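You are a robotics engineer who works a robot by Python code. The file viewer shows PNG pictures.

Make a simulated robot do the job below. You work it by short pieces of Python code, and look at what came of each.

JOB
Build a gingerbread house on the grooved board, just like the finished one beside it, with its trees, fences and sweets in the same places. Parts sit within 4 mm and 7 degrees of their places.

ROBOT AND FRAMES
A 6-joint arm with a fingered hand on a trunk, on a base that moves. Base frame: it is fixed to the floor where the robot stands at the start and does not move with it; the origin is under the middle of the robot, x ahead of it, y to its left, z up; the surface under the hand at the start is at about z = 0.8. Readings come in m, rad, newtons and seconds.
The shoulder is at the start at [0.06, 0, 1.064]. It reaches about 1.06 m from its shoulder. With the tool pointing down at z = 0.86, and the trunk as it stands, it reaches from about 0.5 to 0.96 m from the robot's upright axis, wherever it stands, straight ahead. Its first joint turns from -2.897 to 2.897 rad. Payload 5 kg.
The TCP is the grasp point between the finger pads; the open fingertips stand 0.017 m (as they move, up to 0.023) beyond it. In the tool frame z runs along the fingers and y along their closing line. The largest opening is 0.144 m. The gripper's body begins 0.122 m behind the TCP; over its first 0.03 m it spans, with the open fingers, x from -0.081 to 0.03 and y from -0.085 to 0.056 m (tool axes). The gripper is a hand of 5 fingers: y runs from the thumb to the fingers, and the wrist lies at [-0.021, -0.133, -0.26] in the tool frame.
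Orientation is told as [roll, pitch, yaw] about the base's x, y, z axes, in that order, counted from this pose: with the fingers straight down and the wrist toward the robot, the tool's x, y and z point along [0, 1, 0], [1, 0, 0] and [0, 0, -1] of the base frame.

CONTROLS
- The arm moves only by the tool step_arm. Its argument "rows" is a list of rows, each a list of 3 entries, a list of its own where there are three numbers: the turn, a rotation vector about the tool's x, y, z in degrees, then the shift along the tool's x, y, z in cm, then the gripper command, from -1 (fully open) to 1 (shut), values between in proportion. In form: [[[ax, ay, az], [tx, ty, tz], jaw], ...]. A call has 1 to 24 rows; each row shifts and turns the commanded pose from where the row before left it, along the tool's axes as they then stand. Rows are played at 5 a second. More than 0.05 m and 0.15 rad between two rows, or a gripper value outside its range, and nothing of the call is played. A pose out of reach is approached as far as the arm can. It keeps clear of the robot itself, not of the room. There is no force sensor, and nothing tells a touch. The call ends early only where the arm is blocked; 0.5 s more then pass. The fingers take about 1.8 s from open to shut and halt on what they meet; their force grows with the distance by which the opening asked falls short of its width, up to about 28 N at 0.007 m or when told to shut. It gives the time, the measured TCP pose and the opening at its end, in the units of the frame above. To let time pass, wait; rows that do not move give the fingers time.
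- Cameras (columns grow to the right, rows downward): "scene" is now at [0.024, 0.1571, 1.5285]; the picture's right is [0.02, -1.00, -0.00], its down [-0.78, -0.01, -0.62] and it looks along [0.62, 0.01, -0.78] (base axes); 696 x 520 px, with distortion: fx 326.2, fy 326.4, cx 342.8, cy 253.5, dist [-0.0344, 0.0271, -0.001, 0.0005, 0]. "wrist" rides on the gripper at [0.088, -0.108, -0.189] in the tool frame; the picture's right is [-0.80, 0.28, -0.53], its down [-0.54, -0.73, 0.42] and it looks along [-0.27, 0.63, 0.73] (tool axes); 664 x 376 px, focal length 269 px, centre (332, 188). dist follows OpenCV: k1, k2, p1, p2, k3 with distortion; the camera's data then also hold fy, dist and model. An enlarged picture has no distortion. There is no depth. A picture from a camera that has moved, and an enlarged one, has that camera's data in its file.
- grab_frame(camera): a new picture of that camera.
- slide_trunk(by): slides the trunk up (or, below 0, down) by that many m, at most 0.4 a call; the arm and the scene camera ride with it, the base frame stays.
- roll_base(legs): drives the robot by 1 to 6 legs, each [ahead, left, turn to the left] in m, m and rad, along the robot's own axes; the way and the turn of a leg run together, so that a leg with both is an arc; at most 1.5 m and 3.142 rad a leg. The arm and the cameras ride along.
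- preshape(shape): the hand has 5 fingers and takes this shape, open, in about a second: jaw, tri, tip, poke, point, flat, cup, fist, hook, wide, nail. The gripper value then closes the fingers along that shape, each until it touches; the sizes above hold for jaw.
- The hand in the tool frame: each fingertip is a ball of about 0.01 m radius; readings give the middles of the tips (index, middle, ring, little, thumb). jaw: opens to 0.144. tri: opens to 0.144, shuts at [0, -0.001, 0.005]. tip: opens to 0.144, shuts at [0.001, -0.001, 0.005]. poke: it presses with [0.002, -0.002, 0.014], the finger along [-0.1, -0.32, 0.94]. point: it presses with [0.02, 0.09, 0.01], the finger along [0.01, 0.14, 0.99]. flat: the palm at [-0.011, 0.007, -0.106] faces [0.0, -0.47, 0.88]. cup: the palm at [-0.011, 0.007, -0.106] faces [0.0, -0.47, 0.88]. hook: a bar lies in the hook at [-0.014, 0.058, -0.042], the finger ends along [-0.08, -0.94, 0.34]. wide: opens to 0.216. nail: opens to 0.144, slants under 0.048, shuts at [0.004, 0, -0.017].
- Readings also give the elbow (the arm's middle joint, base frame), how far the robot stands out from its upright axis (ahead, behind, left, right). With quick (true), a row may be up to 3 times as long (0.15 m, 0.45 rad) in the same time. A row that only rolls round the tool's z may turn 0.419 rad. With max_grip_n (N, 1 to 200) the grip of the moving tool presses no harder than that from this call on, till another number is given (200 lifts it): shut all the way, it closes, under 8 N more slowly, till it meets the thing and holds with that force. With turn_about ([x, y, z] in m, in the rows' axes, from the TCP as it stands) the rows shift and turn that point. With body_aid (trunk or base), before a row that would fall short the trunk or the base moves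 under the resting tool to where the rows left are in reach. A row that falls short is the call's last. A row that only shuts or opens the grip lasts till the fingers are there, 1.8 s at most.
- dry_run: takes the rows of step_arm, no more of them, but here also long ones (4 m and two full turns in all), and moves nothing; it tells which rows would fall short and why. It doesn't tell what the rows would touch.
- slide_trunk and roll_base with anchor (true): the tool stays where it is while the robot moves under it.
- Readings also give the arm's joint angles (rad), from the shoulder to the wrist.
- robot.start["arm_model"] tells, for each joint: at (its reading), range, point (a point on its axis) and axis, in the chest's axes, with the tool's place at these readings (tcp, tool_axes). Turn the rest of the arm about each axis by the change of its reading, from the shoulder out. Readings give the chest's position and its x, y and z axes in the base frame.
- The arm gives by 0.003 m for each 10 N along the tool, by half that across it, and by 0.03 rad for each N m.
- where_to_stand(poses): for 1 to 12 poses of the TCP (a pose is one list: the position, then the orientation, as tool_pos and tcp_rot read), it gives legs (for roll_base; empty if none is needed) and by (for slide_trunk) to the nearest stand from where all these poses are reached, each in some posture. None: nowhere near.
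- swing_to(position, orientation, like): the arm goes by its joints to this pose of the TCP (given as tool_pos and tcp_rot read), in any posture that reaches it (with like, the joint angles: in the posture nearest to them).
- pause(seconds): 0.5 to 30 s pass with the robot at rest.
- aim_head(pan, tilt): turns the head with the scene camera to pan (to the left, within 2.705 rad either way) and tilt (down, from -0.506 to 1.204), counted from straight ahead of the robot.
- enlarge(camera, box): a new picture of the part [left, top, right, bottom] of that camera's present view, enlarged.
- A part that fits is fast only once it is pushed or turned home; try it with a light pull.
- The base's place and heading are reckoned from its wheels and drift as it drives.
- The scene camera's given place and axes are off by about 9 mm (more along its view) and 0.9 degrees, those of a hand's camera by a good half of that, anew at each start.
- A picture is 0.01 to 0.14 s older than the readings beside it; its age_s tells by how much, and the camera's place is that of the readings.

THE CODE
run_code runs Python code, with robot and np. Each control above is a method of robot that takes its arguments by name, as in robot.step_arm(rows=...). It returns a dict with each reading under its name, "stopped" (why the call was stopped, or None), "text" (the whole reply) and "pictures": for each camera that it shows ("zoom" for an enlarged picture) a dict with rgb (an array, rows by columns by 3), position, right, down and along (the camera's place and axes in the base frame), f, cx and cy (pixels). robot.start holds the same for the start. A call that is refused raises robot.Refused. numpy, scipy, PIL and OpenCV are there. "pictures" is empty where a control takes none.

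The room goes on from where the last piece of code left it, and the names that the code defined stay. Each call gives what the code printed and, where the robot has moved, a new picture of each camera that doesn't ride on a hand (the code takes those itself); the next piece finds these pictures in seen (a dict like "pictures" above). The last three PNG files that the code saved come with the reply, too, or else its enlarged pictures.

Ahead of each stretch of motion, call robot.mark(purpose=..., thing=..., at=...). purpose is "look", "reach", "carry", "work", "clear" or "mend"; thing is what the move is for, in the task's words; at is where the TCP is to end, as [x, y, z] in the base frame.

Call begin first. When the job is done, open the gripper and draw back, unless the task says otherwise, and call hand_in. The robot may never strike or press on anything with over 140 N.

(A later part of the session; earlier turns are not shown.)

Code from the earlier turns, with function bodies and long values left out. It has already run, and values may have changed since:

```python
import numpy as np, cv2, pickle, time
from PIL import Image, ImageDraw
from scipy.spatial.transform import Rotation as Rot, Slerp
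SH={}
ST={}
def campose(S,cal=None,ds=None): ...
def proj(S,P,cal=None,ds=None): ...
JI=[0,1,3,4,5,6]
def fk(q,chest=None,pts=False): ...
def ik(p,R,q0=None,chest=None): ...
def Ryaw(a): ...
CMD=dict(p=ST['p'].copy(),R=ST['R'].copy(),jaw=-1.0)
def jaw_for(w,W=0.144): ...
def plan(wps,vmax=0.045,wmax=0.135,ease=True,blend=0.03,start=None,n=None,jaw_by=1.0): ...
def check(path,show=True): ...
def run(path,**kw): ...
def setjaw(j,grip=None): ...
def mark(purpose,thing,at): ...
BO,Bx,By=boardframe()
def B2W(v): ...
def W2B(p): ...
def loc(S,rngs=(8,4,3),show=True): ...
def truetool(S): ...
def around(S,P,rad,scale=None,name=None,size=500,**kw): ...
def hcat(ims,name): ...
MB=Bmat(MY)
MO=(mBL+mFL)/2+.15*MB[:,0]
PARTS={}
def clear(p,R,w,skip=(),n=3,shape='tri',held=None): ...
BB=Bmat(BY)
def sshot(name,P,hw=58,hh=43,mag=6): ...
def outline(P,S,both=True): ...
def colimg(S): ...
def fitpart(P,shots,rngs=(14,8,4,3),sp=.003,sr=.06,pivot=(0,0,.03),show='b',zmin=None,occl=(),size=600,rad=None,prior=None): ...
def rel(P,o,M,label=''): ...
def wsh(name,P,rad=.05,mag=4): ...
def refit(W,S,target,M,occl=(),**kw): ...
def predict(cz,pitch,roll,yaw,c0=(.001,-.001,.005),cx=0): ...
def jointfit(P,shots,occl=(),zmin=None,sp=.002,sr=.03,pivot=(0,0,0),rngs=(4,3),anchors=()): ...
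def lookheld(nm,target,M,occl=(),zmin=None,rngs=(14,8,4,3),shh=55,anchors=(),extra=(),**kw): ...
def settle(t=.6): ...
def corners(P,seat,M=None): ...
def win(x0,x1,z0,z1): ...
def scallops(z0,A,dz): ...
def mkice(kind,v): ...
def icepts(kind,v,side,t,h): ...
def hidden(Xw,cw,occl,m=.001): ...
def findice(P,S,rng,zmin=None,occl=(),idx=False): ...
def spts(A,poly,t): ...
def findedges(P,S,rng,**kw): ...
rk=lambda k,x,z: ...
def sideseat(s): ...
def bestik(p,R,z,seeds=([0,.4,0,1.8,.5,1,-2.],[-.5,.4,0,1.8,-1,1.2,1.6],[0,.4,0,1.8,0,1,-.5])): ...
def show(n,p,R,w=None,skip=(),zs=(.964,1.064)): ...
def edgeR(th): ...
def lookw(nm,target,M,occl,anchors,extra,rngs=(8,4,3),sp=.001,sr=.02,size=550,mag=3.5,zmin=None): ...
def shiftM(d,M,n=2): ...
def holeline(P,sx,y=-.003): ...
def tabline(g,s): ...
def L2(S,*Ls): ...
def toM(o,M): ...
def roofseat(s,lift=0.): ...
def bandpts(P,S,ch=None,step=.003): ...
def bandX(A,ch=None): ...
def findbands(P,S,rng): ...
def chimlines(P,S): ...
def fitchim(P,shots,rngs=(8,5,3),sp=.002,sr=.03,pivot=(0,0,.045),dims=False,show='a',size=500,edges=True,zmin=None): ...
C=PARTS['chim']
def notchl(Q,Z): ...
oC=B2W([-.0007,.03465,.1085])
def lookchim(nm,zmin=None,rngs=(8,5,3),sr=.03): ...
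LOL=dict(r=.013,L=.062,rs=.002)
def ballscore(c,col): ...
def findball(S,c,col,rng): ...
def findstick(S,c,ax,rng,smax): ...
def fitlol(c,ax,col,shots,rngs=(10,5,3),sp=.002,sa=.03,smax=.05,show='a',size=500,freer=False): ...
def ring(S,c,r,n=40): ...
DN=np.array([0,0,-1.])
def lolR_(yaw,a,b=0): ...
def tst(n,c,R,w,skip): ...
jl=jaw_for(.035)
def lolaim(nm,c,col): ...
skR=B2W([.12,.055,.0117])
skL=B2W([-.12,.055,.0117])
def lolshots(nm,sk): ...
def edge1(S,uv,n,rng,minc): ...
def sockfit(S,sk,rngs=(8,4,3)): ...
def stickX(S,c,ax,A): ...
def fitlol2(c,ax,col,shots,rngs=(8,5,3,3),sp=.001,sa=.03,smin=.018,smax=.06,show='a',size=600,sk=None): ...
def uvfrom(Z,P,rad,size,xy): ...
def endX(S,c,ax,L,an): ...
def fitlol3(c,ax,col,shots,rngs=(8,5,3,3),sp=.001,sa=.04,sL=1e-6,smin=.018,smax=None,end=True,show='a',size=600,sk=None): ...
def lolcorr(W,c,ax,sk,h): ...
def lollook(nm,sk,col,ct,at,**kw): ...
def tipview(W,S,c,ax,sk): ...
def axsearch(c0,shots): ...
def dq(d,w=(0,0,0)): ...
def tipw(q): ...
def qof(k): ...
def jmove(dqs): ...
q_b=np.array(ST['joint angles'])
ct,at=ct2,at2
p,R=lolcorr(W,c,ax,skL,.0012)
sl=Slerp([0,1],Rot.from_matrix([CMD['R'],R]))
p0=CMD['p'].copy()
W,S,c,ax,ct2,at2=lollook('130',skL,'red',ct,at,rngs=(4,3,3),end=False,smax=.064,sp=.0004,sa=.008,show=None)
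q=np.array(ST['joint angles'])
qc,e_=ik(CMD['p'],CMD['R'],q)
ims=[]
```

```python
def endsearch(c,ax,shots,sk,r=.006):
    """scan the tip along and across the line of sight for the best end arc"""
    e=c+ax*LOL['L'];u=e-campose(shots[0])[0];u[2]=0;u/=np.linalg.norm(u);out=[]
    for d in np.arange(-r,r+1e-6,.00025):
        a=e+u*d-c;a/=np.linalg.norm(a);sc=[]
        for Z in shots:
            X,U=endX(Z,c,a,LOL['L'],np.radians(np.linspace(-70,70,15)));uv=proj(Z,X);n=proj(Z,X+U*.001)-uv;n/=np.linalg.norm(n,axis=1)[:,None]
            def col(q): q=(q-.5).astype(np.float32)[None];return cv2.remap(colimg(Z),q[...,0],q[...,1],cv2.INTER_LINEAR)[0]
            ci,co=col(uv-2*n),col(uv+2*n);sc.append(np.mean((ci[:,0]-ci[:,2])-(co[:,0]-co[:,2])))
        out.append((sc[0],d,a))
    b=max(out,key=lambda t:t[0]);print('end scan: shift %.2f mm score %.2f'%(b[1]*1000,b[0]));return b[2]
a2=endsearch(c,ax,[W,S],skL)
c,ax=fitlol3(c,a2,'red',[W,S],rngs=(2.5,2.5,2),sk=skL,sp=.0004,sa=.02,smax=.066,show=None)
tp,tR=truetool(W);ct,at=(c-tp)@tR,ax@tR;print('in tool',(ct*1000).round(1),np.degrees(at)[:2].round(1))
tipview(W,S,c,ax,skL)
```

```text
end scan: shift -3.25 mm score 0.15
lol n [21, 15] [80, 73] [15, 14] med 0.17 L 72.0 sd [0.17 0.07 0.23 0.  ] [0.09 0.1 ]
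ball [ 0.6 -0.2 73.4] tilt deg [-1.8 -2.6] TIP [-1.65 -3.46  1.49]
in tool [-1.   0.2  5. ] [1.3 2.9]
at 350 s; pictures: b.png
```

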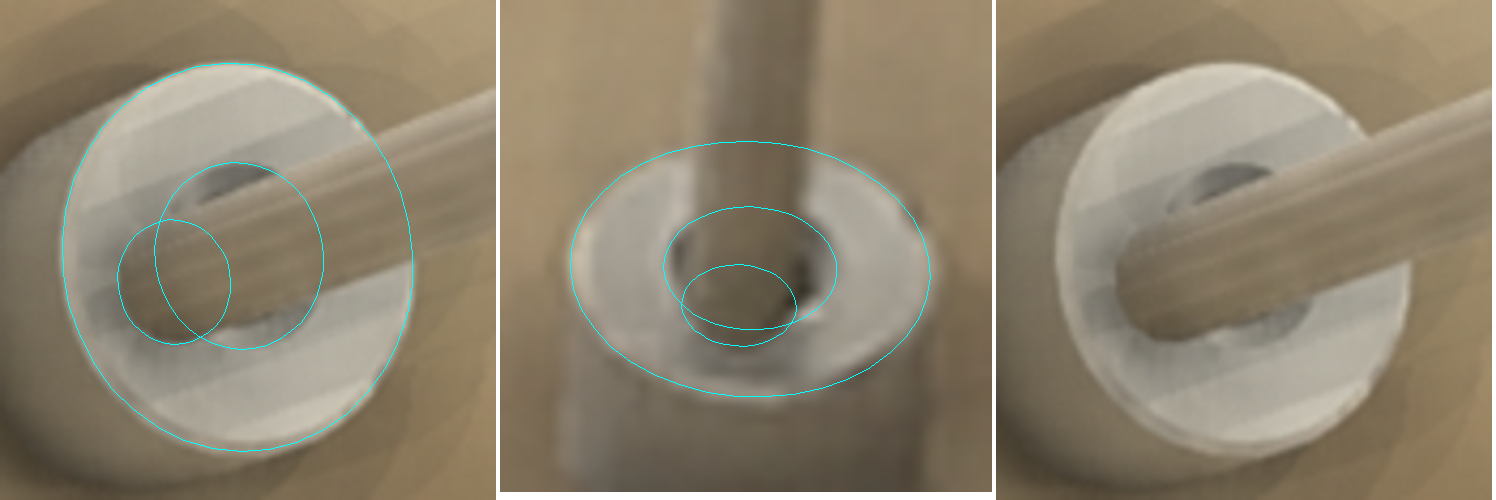

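```python
def lollook2(nm,sk,col,ct,at):
    W,S=lolshots(nm,sk)
    for Z in(W,S): sockfit(Z,sk)
    tp,tR=truetool(W);c,ax=fitlol3(tp+tR@ct,tR@at,col,[W,S],rngs=(6,4,3),end=False,smax=.064,sp=.0004,sa=.01,show=None)
    c,ax=fitlol3(c,endsearch(c,ax,[W,S],sk),col,[W,S],rngs=(2.5,2.5,2),sk=sk,sp=.0004,sa=.02,smax=.066,show=None)
    print('in tool',((c-tp)@tR*1000).round(1),np.degrees(ax@tR)[:2].round(1));tipview(W,S,c,ax,sk)
    return W,S,c,ax,(c-tp)@tR,ax@tR
p,R=lolcorr(W,c,ax,skL,.002);print((p-CMD['p'])@BB*1000)
sl=Slerp([0,1],Rot.from_matrix([CMD['R'],R]));p0=CMD['p'].copy()
run([(p0+(p-p0)*a+[0,0,z],sl(a).as_matrix(),CMD['jaw']) for a,z in((.3,.0012),(.75,.001),(1,0))]);settle(.5)
W,S,c,ax,ct2,at2=lollook2('132',skL,'red',ct,at)
```

```text
[-0.7053 -0.0165  0.5805]
t 351.1 p [0.7278 0.1374 0.9113] rpy [-1.55  2.75 33.92] err mm [-1.4 -0.2  0.6] deg [-0.16 -0.17 -0.08] width 0.0148 stopped None chest z 1.0614
w132 cam-tool [-0.3  0.7 -0.1] fk-tool [0.4 0.  1.4] [0.04 0.11 0.04] [ 0.11 -0.08  0.06]
w132 socket n 41 off [-1.04 -0.16] med 0.53
s132 socket n 51 off [-0.    0.21] med 0.23
lol n [23, 15] [76, 78] [0, 0] med 0.19 L 72.0 sd [0.22 0.09 0.29 0.  ] [0.14 0.5 ]
end scan: shift 0.00 mm score 0.06
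lol n [19, 15] [78, 74] [13, 3] med 0.16 L 72.0 sd [0.21 0.08 0.28 0.  ] [0.09 0.11]
ball [ 0.3 -0.9 74.1] tilt deg [0.  0.2] TIP [ 0.32 -0.63  2.14]
in tool [-1.1  0.2  5.1] [1.3 3.1]
at 352 s; pictures: scene, b.png
```

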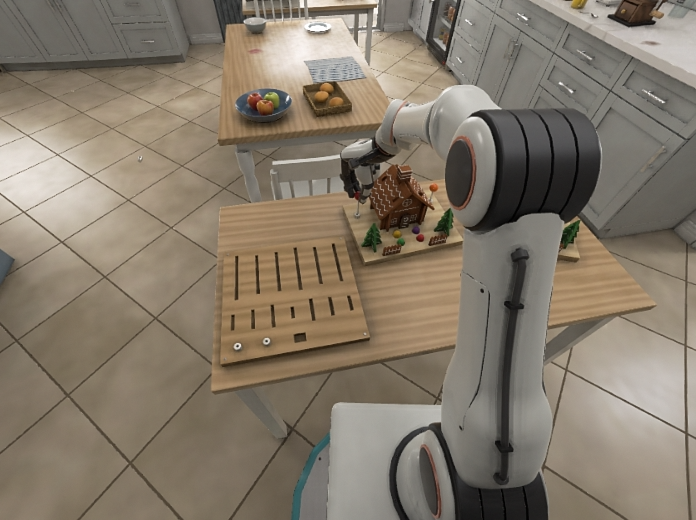

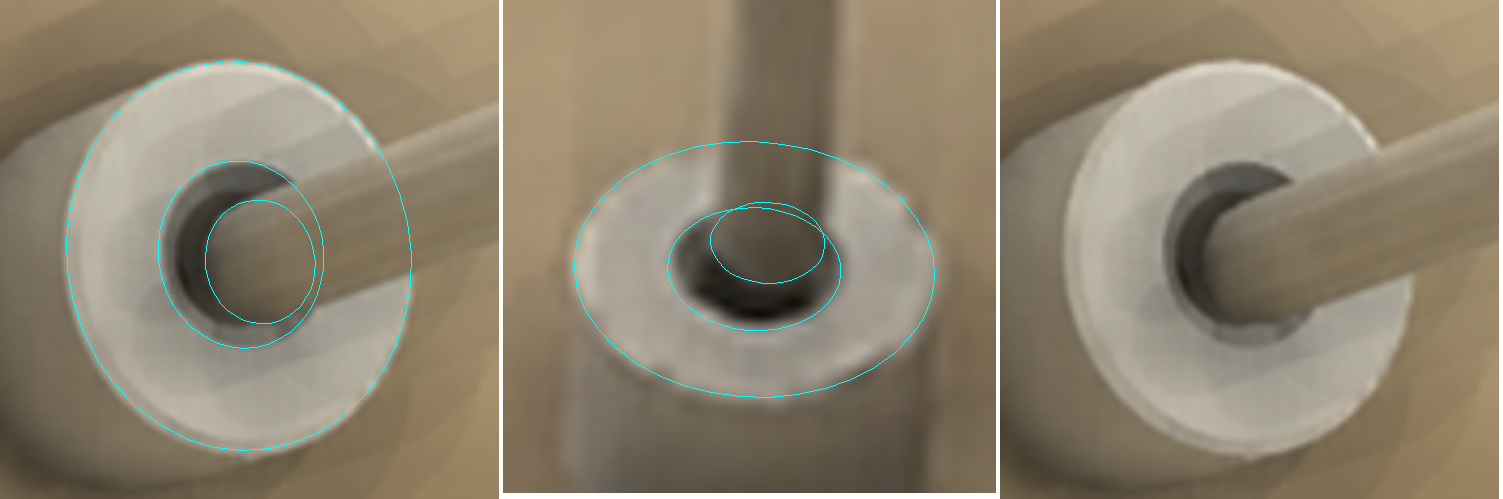

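```python
ct,at=ct2,at2
mark('carry','red lollipop',skL+[0,0,.0555])
p0=CMD['p'].copy()
run([(p0+BB@[-.00035,.0004,-z],CMD['R'],CMD['jaw']) for z in(.0012,.0033,.0052)]);settle(.5)
W,S,c,ax,ct2,at2=lollook('133',skL,'red',ct,at,rngs=(4,3,3),end=False,smax=.062,sp=.0005,sa=.01,show=None)
tipview(W,S,c,ax,skL);print(ST['fingertips'])
```

```text
t 352.7 p [0.729  0.1376 0.9054] rpy [-1.49  2.92 33.98] err mm [-0.4 -0.5 -0.1] deg [-0.2   0.01 -0.02] width 0.0151 stopped None chest z 1.0614
w133 cam-tool [-1.3 -1.1  0.9] fk-tool [-0.2 -0.5  2.4] [-0.14  0.2   0.12] [ 0.06 -0.06  0.07]
w133 socket n 36 off [-0.63 -0.32] med 0.33
s133 socket n 52 off [0.05 0.27] med 0.21
lol n [22, 17] [71, 75] [0, 0] med 0.17 L 72.0 sd [0.26 0.09 0.34 0.  ] [0.15 0.51]
ball [-0.2  0.8 68.3] tilt deg [0.6 0.2] TIP [ 0.47  1.01 -3.68]
in tool [-1.4  0.2  5.1] [0.9 3. ] true-cmd [0.1 0.1 0.6]
[[0.0133, 0.0153, 0.006], [-0.0133, 0.0172, 0.0062], [-0.0353, -0.0061, -0.0934], [-0.052, -0.0076, -0.0993], [0.0, -0.0218, 0.0034]]
at 353 s; pictures: scene, b.png
```

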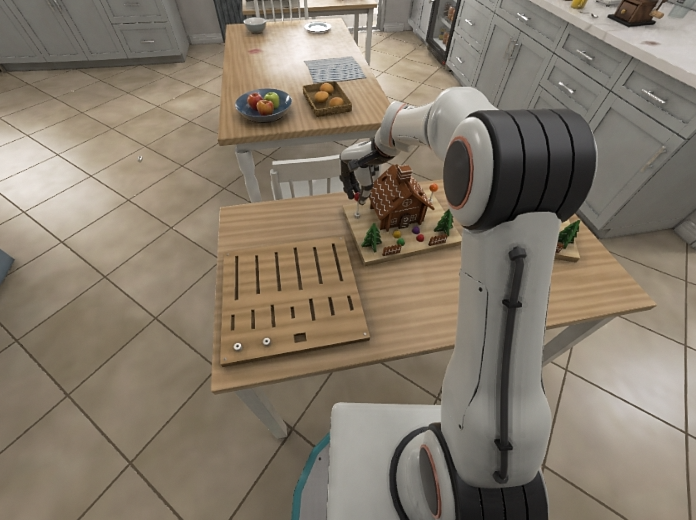

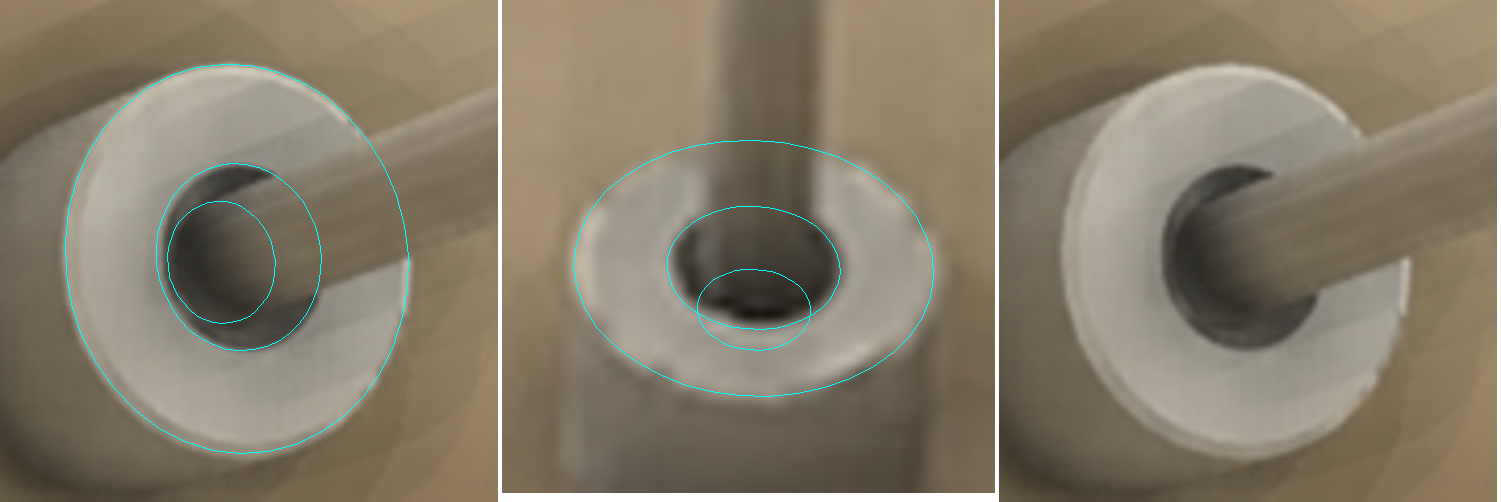

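```python
p0=CMD['p'].copy()
run([(p0+BB@[.0001,-.0005,-z],CMD['R'],CMD['jaw']) for z in(.003,.007,.011)])
if ST['p'][2]-CMD['p'][2]<.0022:
    run([(p0+BB@[.0001,-.0005,-z],CMD['R'],CMD['jaw']) for z in(.0145,.017,.0184)])
settle()
W,S,c,ax,ct2,at2=lollook('134',skL,'red',ct,at,rngs=(5,3,3),end=False,smax=.044,sp=.0007,sa=.02)
```

```text
t 354.2 p [0.7297 0.1373 0.895 ] rpy [-1.38  2.98 34.03] err mm [ 0.7 -0.5  0.5] deg [-0.14  0.12  0.03] width 0.0151 stopped None chest z 1.0614
t 355.1 p [0.7293 0.1374 0.8889] rpy [-1.55  2.81 34.03] err mm [ 0.3 -0.4  1.8] deg [-0.19 -0.12  0.04] width 0.0151 stopped None chest z 1.0615
w134 cam-tool [-0.3  0.7 -0.6] fk-tool [ 0.3 -0.1  1.1] [0.01 0.25 0.03] [ 0.1  -0.01 -0.13]
w134 socket n 35 off [0.07 0.58] med 0.59
s134 socket n 6 off [-0.11  0.42] med 0.20
lol n [23, 17] [29, 37] [0, 0] med 0.18 L 72.0 sd [0.32 0.11 0.43 0.  ] [0.25 1.02]
ball [ 0.1  0.3 50.7] tilt deg [0.5 0.7] TIP [  0.68   1.14 -21.26]
in tool [-1.6  0.4  5.4] [0.8 3.4] true-cmd [ 0.3 -0.2  1.7]
at 356 s; pictures: scene, a.png
```

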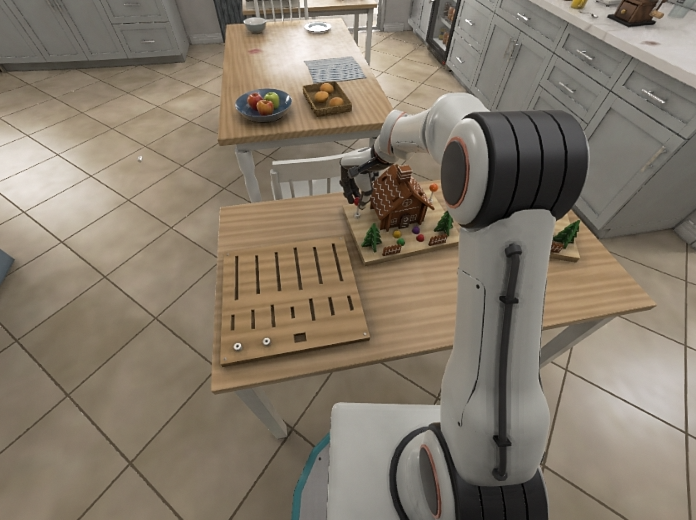

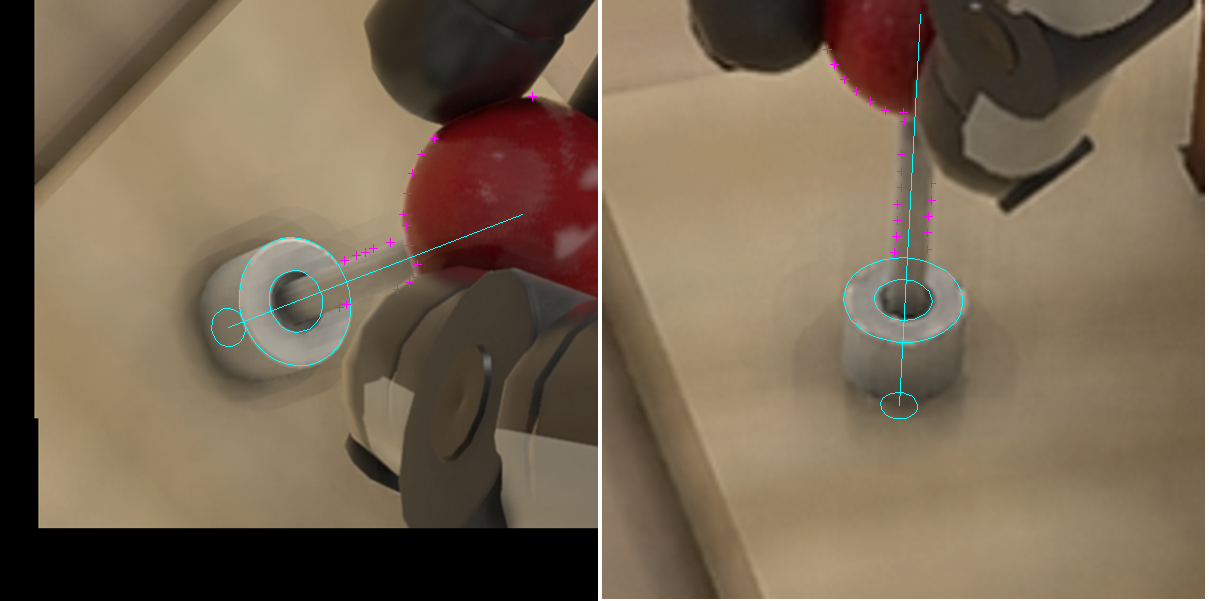

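```python
PARTS['lolR']['o']=skL+[0,0,.051]
Rc=CMD['R'].copy();p0=CMD['p']+[0,0,.0012];pe=np.array([.60,.21,1.05]);Re=Ryaw(25)
pre=[(p0+[0,0,z],Rc,jl) for z in(.008,.026)]
wps=[(p0+[-.004,.008,.07],None,None),(p0+[-.05,.04,.13],None,jaw_for(.08)),(pe,Re,-1)]
path=pre+plan(wps,start=pre[-1],blend=.025,vmax=.035)
e,dq_=check(path)
cl=[clear(p,R,(1-j)*.072,shape='tri',n=1)[0] for p,R,j in path];print(cl)
assert e<.002 and min(c_[0] for c_ in cl)>4
mark('clear','red lollipop',pe)
run([(p0,Rc,CMD['jaw'])]);setjaw(jl)
run(path);settle()
print(ST['fingertips'],ST['width'])
S=sshot('s135',B2W([0,0,.06]),hw=80,hh=60);loc(S,show=False)
W=wsh('w135',B2W([[-.16,-.13,0],[.16,-.13,0],[-.16,.1,0],[.16,.1,0],[0,.035,.17]]),.01,mag=3)
Image.fromarray(S['rgb']).save('a.png');Image.fromarray(W['rgb']).save('b.png');Image.fromarray(SH['sm']['rgb']).save('c.png')
```

```text
rows 10 ikerr 0.0000 max dq 0.15 min|q6| 0.59 qend [-0.3   0.03  0.    1.9  -0.03  0.68 -0.4 ]
[(6.1, 'lolR', 'thumb'), (14.7, 'lolR', 'middle'), (27.4, 'lolR', 'middle'), (53.4, 'lolR', 'middle'), (80.0, 'lolR', 'middle'), (101.8, 'tu5', 'thumb'), (118.2, 'tu5', 'thumb'), (140.8, 'tu5', 'thumb'), (161.6, 'tu5', 'thumb'), (171.3, 'lolR', 'middle')]
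t 356.2 p [0.7284 0.1382 0.8885] rpy [-1.55  2.81 34.03] err mm [-0.6  0.4  0.2] deg [-0.19 -0.12  0.04] width 0.0151 stopped None chest z 1.0614
t 357.7 p [0.7286 0.1382 0.8887] rpy [-1.55  2.81 34.03] err mm [-0.4  0.4  0.4] deg [-0.19 -0.12  0.04] width 0.0352 stopped None chest z 1.0614
t 360.2 p [0.5995 0.2112 1.0498] rpy [-0.46  0.   25.04] err mm [-0.5  1.2 -0.2] deg [-0.42 -0.19  0.04] width 0.1126 stopped None chest z 1.0619
[[0.0133, 0.0809, 0.0052], [-0.012, 0.0817, 0.0061], [-0.035, -0.0103, -0.0778], [-0.052, -0.0116, -0.0885], [-0.0004, -0.0825, 0.0026]] 0.136
w135 cam-tool [-0.4 -0.9 -1.6] fk-tool [ 0.2  0.1 -0.1] [0.01 0.1  0.02] [ 0.07 -0.06 -0.  ]
at 364 s; pictures: scene, a.png, b.png, c.png
```

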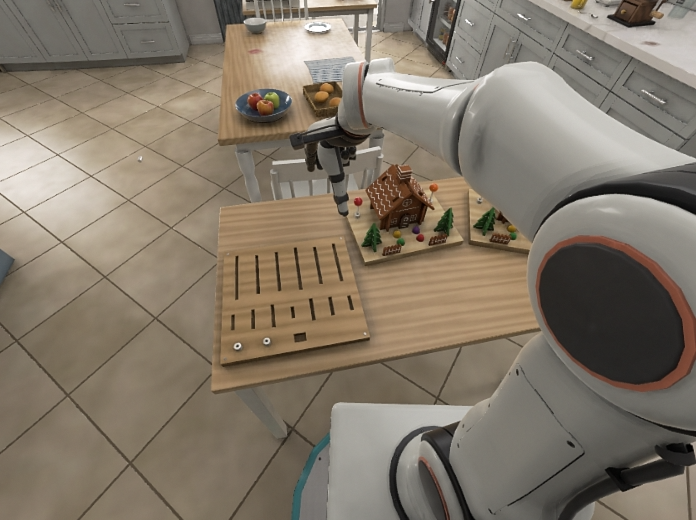

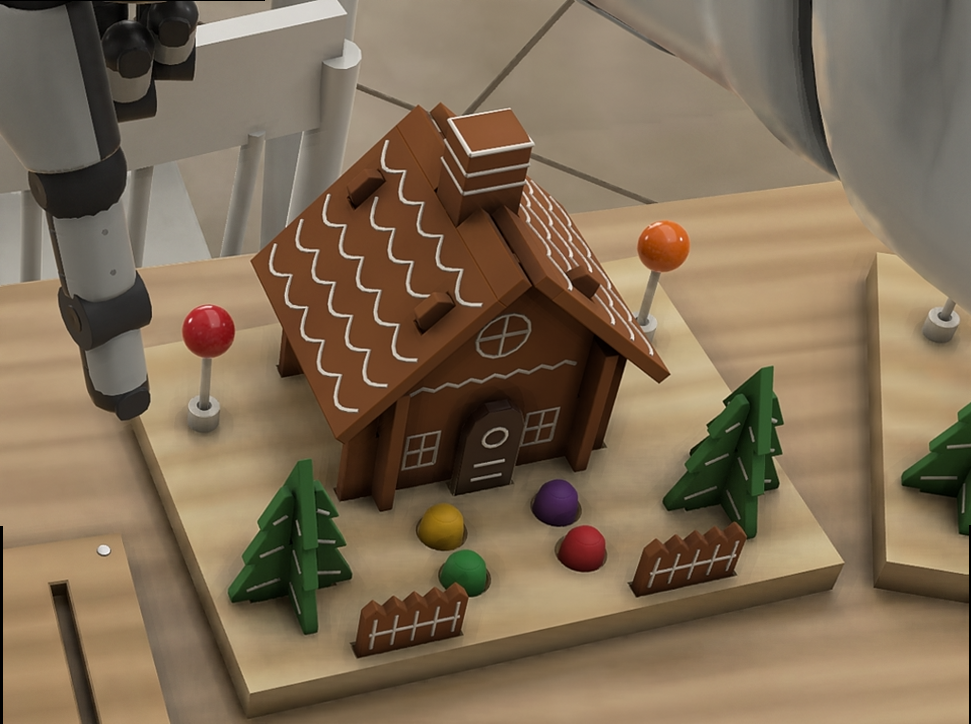

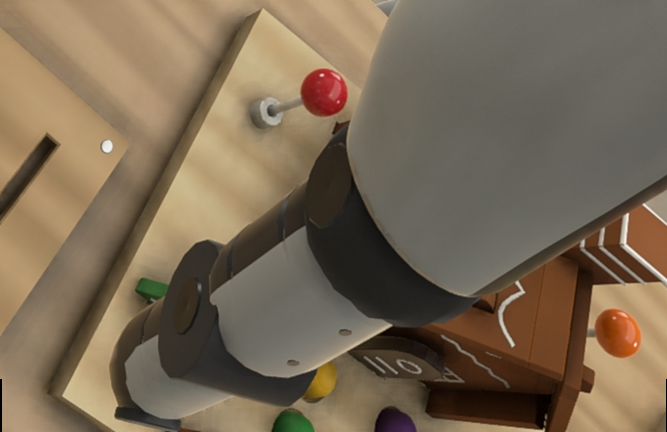

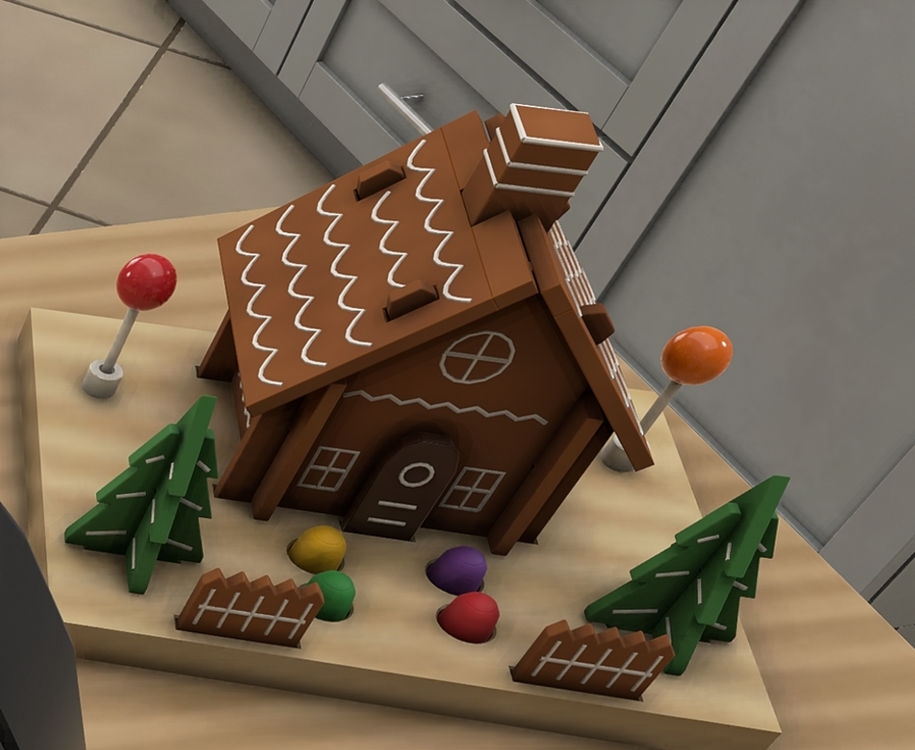

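```python
for k,oc in(('g1',['r6','r3','door']),('r6',[]),('door',[]),('f2',[]),('f6',[]),('tl1',['tu5']),('tl7',['tu3'])):
    Q=dict(kind=PARTS[k]['kind'],o=PARTS[k]['o'].copy(),M=PARTS[k]['M'].copy(),t=PARTS[k]['t'])
    try:
        fitpart(Q,[S],rngs=(5,3),sp=.001,sr=.02,pivot=(0,0,.02),zmin=BO[2]+.001,occl=[PARTS[j] for j in oc],show=None)
        d=(Q['o']-PARTS[k]['o'])@BB*1000;print('   ',k,'board mm',(W2B(Q['o'])*1000).round(1),'change',d.round(1),'deg',np.degrees(Rot.from_matrix(Q['M']@PARTS[k]['M'].T).magnitude()).round(1))
    except Exception as e: print(k,e)
Q=dict(C);fitchim(Q,[S],sp=.001,sr=.015,zmin=BO[2]+.14,show=None);rel(Q,oC,BB,'chimney')
for col,sk,sx in(('red',skL,-1),('orange',skR,1)):
    c,a=fitlol(sk+[0,0,.051],DN,col,[S,W],sa=.003,sp=.002,rngs=(6,4,3),show=None);print('   mine',col,(W2B(c)*1000).round(1))
    c,a=fitlol(MO+MB@[sx*.12,.054,.0625],DN,col,[SH['sm'],SH['s1'],SH['w1']],sa=.003,sp=.002,rngs=(8,4,3),show=None);print('   model',col,((c-MO)@MB*1000).round(1))
L=[]
for k in('g1','r6','r3','door','f2','f6','tl1','tl7','tu3','tu5'): L+=outline(PARTS[k],S,False)
around(S,B2W([0,0,.06]),.19,size=1100,name='a',lines=L+chimlines(C,S))
```

```text
fit n [109] med px 0.15 sd origin mm [0.34 0.55 0.61] deg [0.19 0.16 0.13]
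    g1 board mm [ -0.6 -10.2  -0.1] change [-0.1  0.1 -0.6] deg 0.5
fit n [261] med px 0.18 sd origin mm [0.51 0.47 0.17] deg [0.12 0.07 0.1 ]
    r6 board mm [-82.6  34.9  59.9] change [-0.  -0.2 -0. ] deg 0.1
fit n [6] med px 0.22 sd origin mm [0.61 0.87 0.9 ] deg [1.04 0.81 1.13]
    door board mm [  0.1 -20.9   0.2] change [0.1 0.1 0.2] deg 0.6
fit n [55] med px 0.18 sd origin mm [0.4  0.69 0.75] deg [0.87 0.52 0.4 ]
    f2 board mm [ -69.5 -104.4   -0.2] change [ 0.5 -0.4 -0.2] deg 0.3
fit n [54] med px 0.15 sd origin mm [0.51 0.62 0.71] deg [0.71 0.52 0.32]
    f6 board mm [  70.1 -103.9    0.1] change [0.1 0.1 0.1] deg 0.4
fit n [63] med px 0.11 sd origin mm [0.3  0.64 0.74] deg [0.36 0.23 0.5 ]
    tl1 board mm [-112.4  -59.9   -0.3] change [ 0.1  0.2 -0. ] deg 0.4
fit n [55] med px 0.10 sd origin mm [0.49 0.61 0.68] deg [0.62 0.29 0.37]
    tl7 board mm [111.2 -60.1   0. ] change [0.1 0.  0. ] deg 0.3
chim n [42] [2] med 0.15 sd [0.4  0.7  0.63] [0.55 0.44 0.55]
chimney off mm [ 0.1 -0.1 -0.7] rot deg [ 0.4 -0.2  0. ]
lol n [69, 69] [0, 0] stick w [] med 0.18 sd [0.38 0.1  0.41] [0.17 0.17] r 12.6
   mine red [-120.2   54.4   62.7]
lol n [68, 69, 65] [0, 0, 4] stick w [4.5] med 0.20 sd [0.27 0.12 0.16] [0.16 0.17] r 12.6
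   model red [-120.1   53.5   63.1]
lol n [67, 70] [0, 0] stick w [] med 0.20 sd [0.27 0.18 0.25] [0.17 0.17] r 12.6
   mine orange [119.7  54.7  62.7]
lol n [63, 38, 0] [0, 0, 0] stick w [] med 0.19 sd [0.9  0.81 0.72] [0.17 0.17] r 12.6
   model orange [120.   54.3  62.5]
at 364 s; pictures: a.png
```

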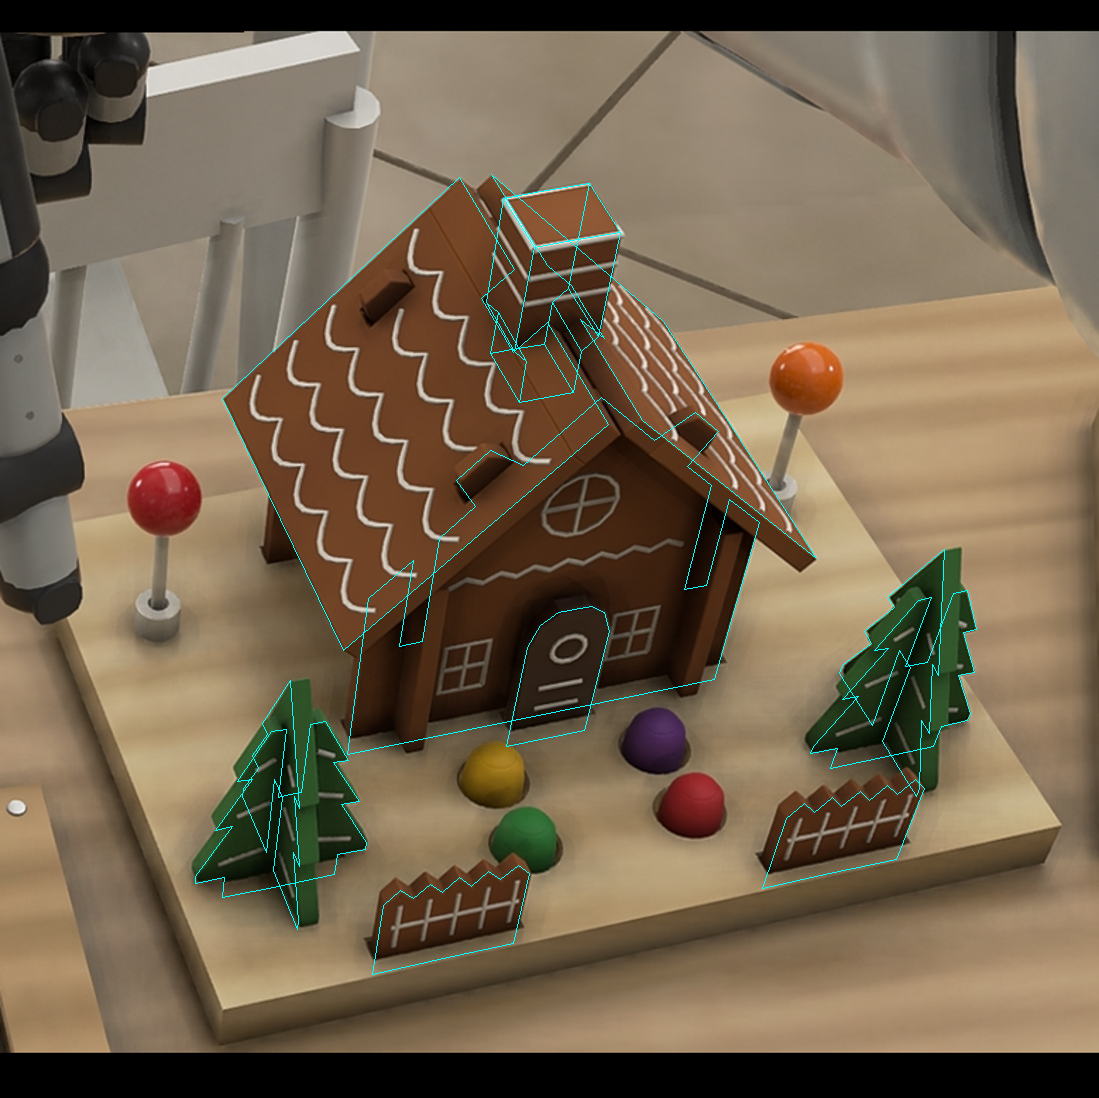

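Request:
hand_in()

```text
Handed in.
```

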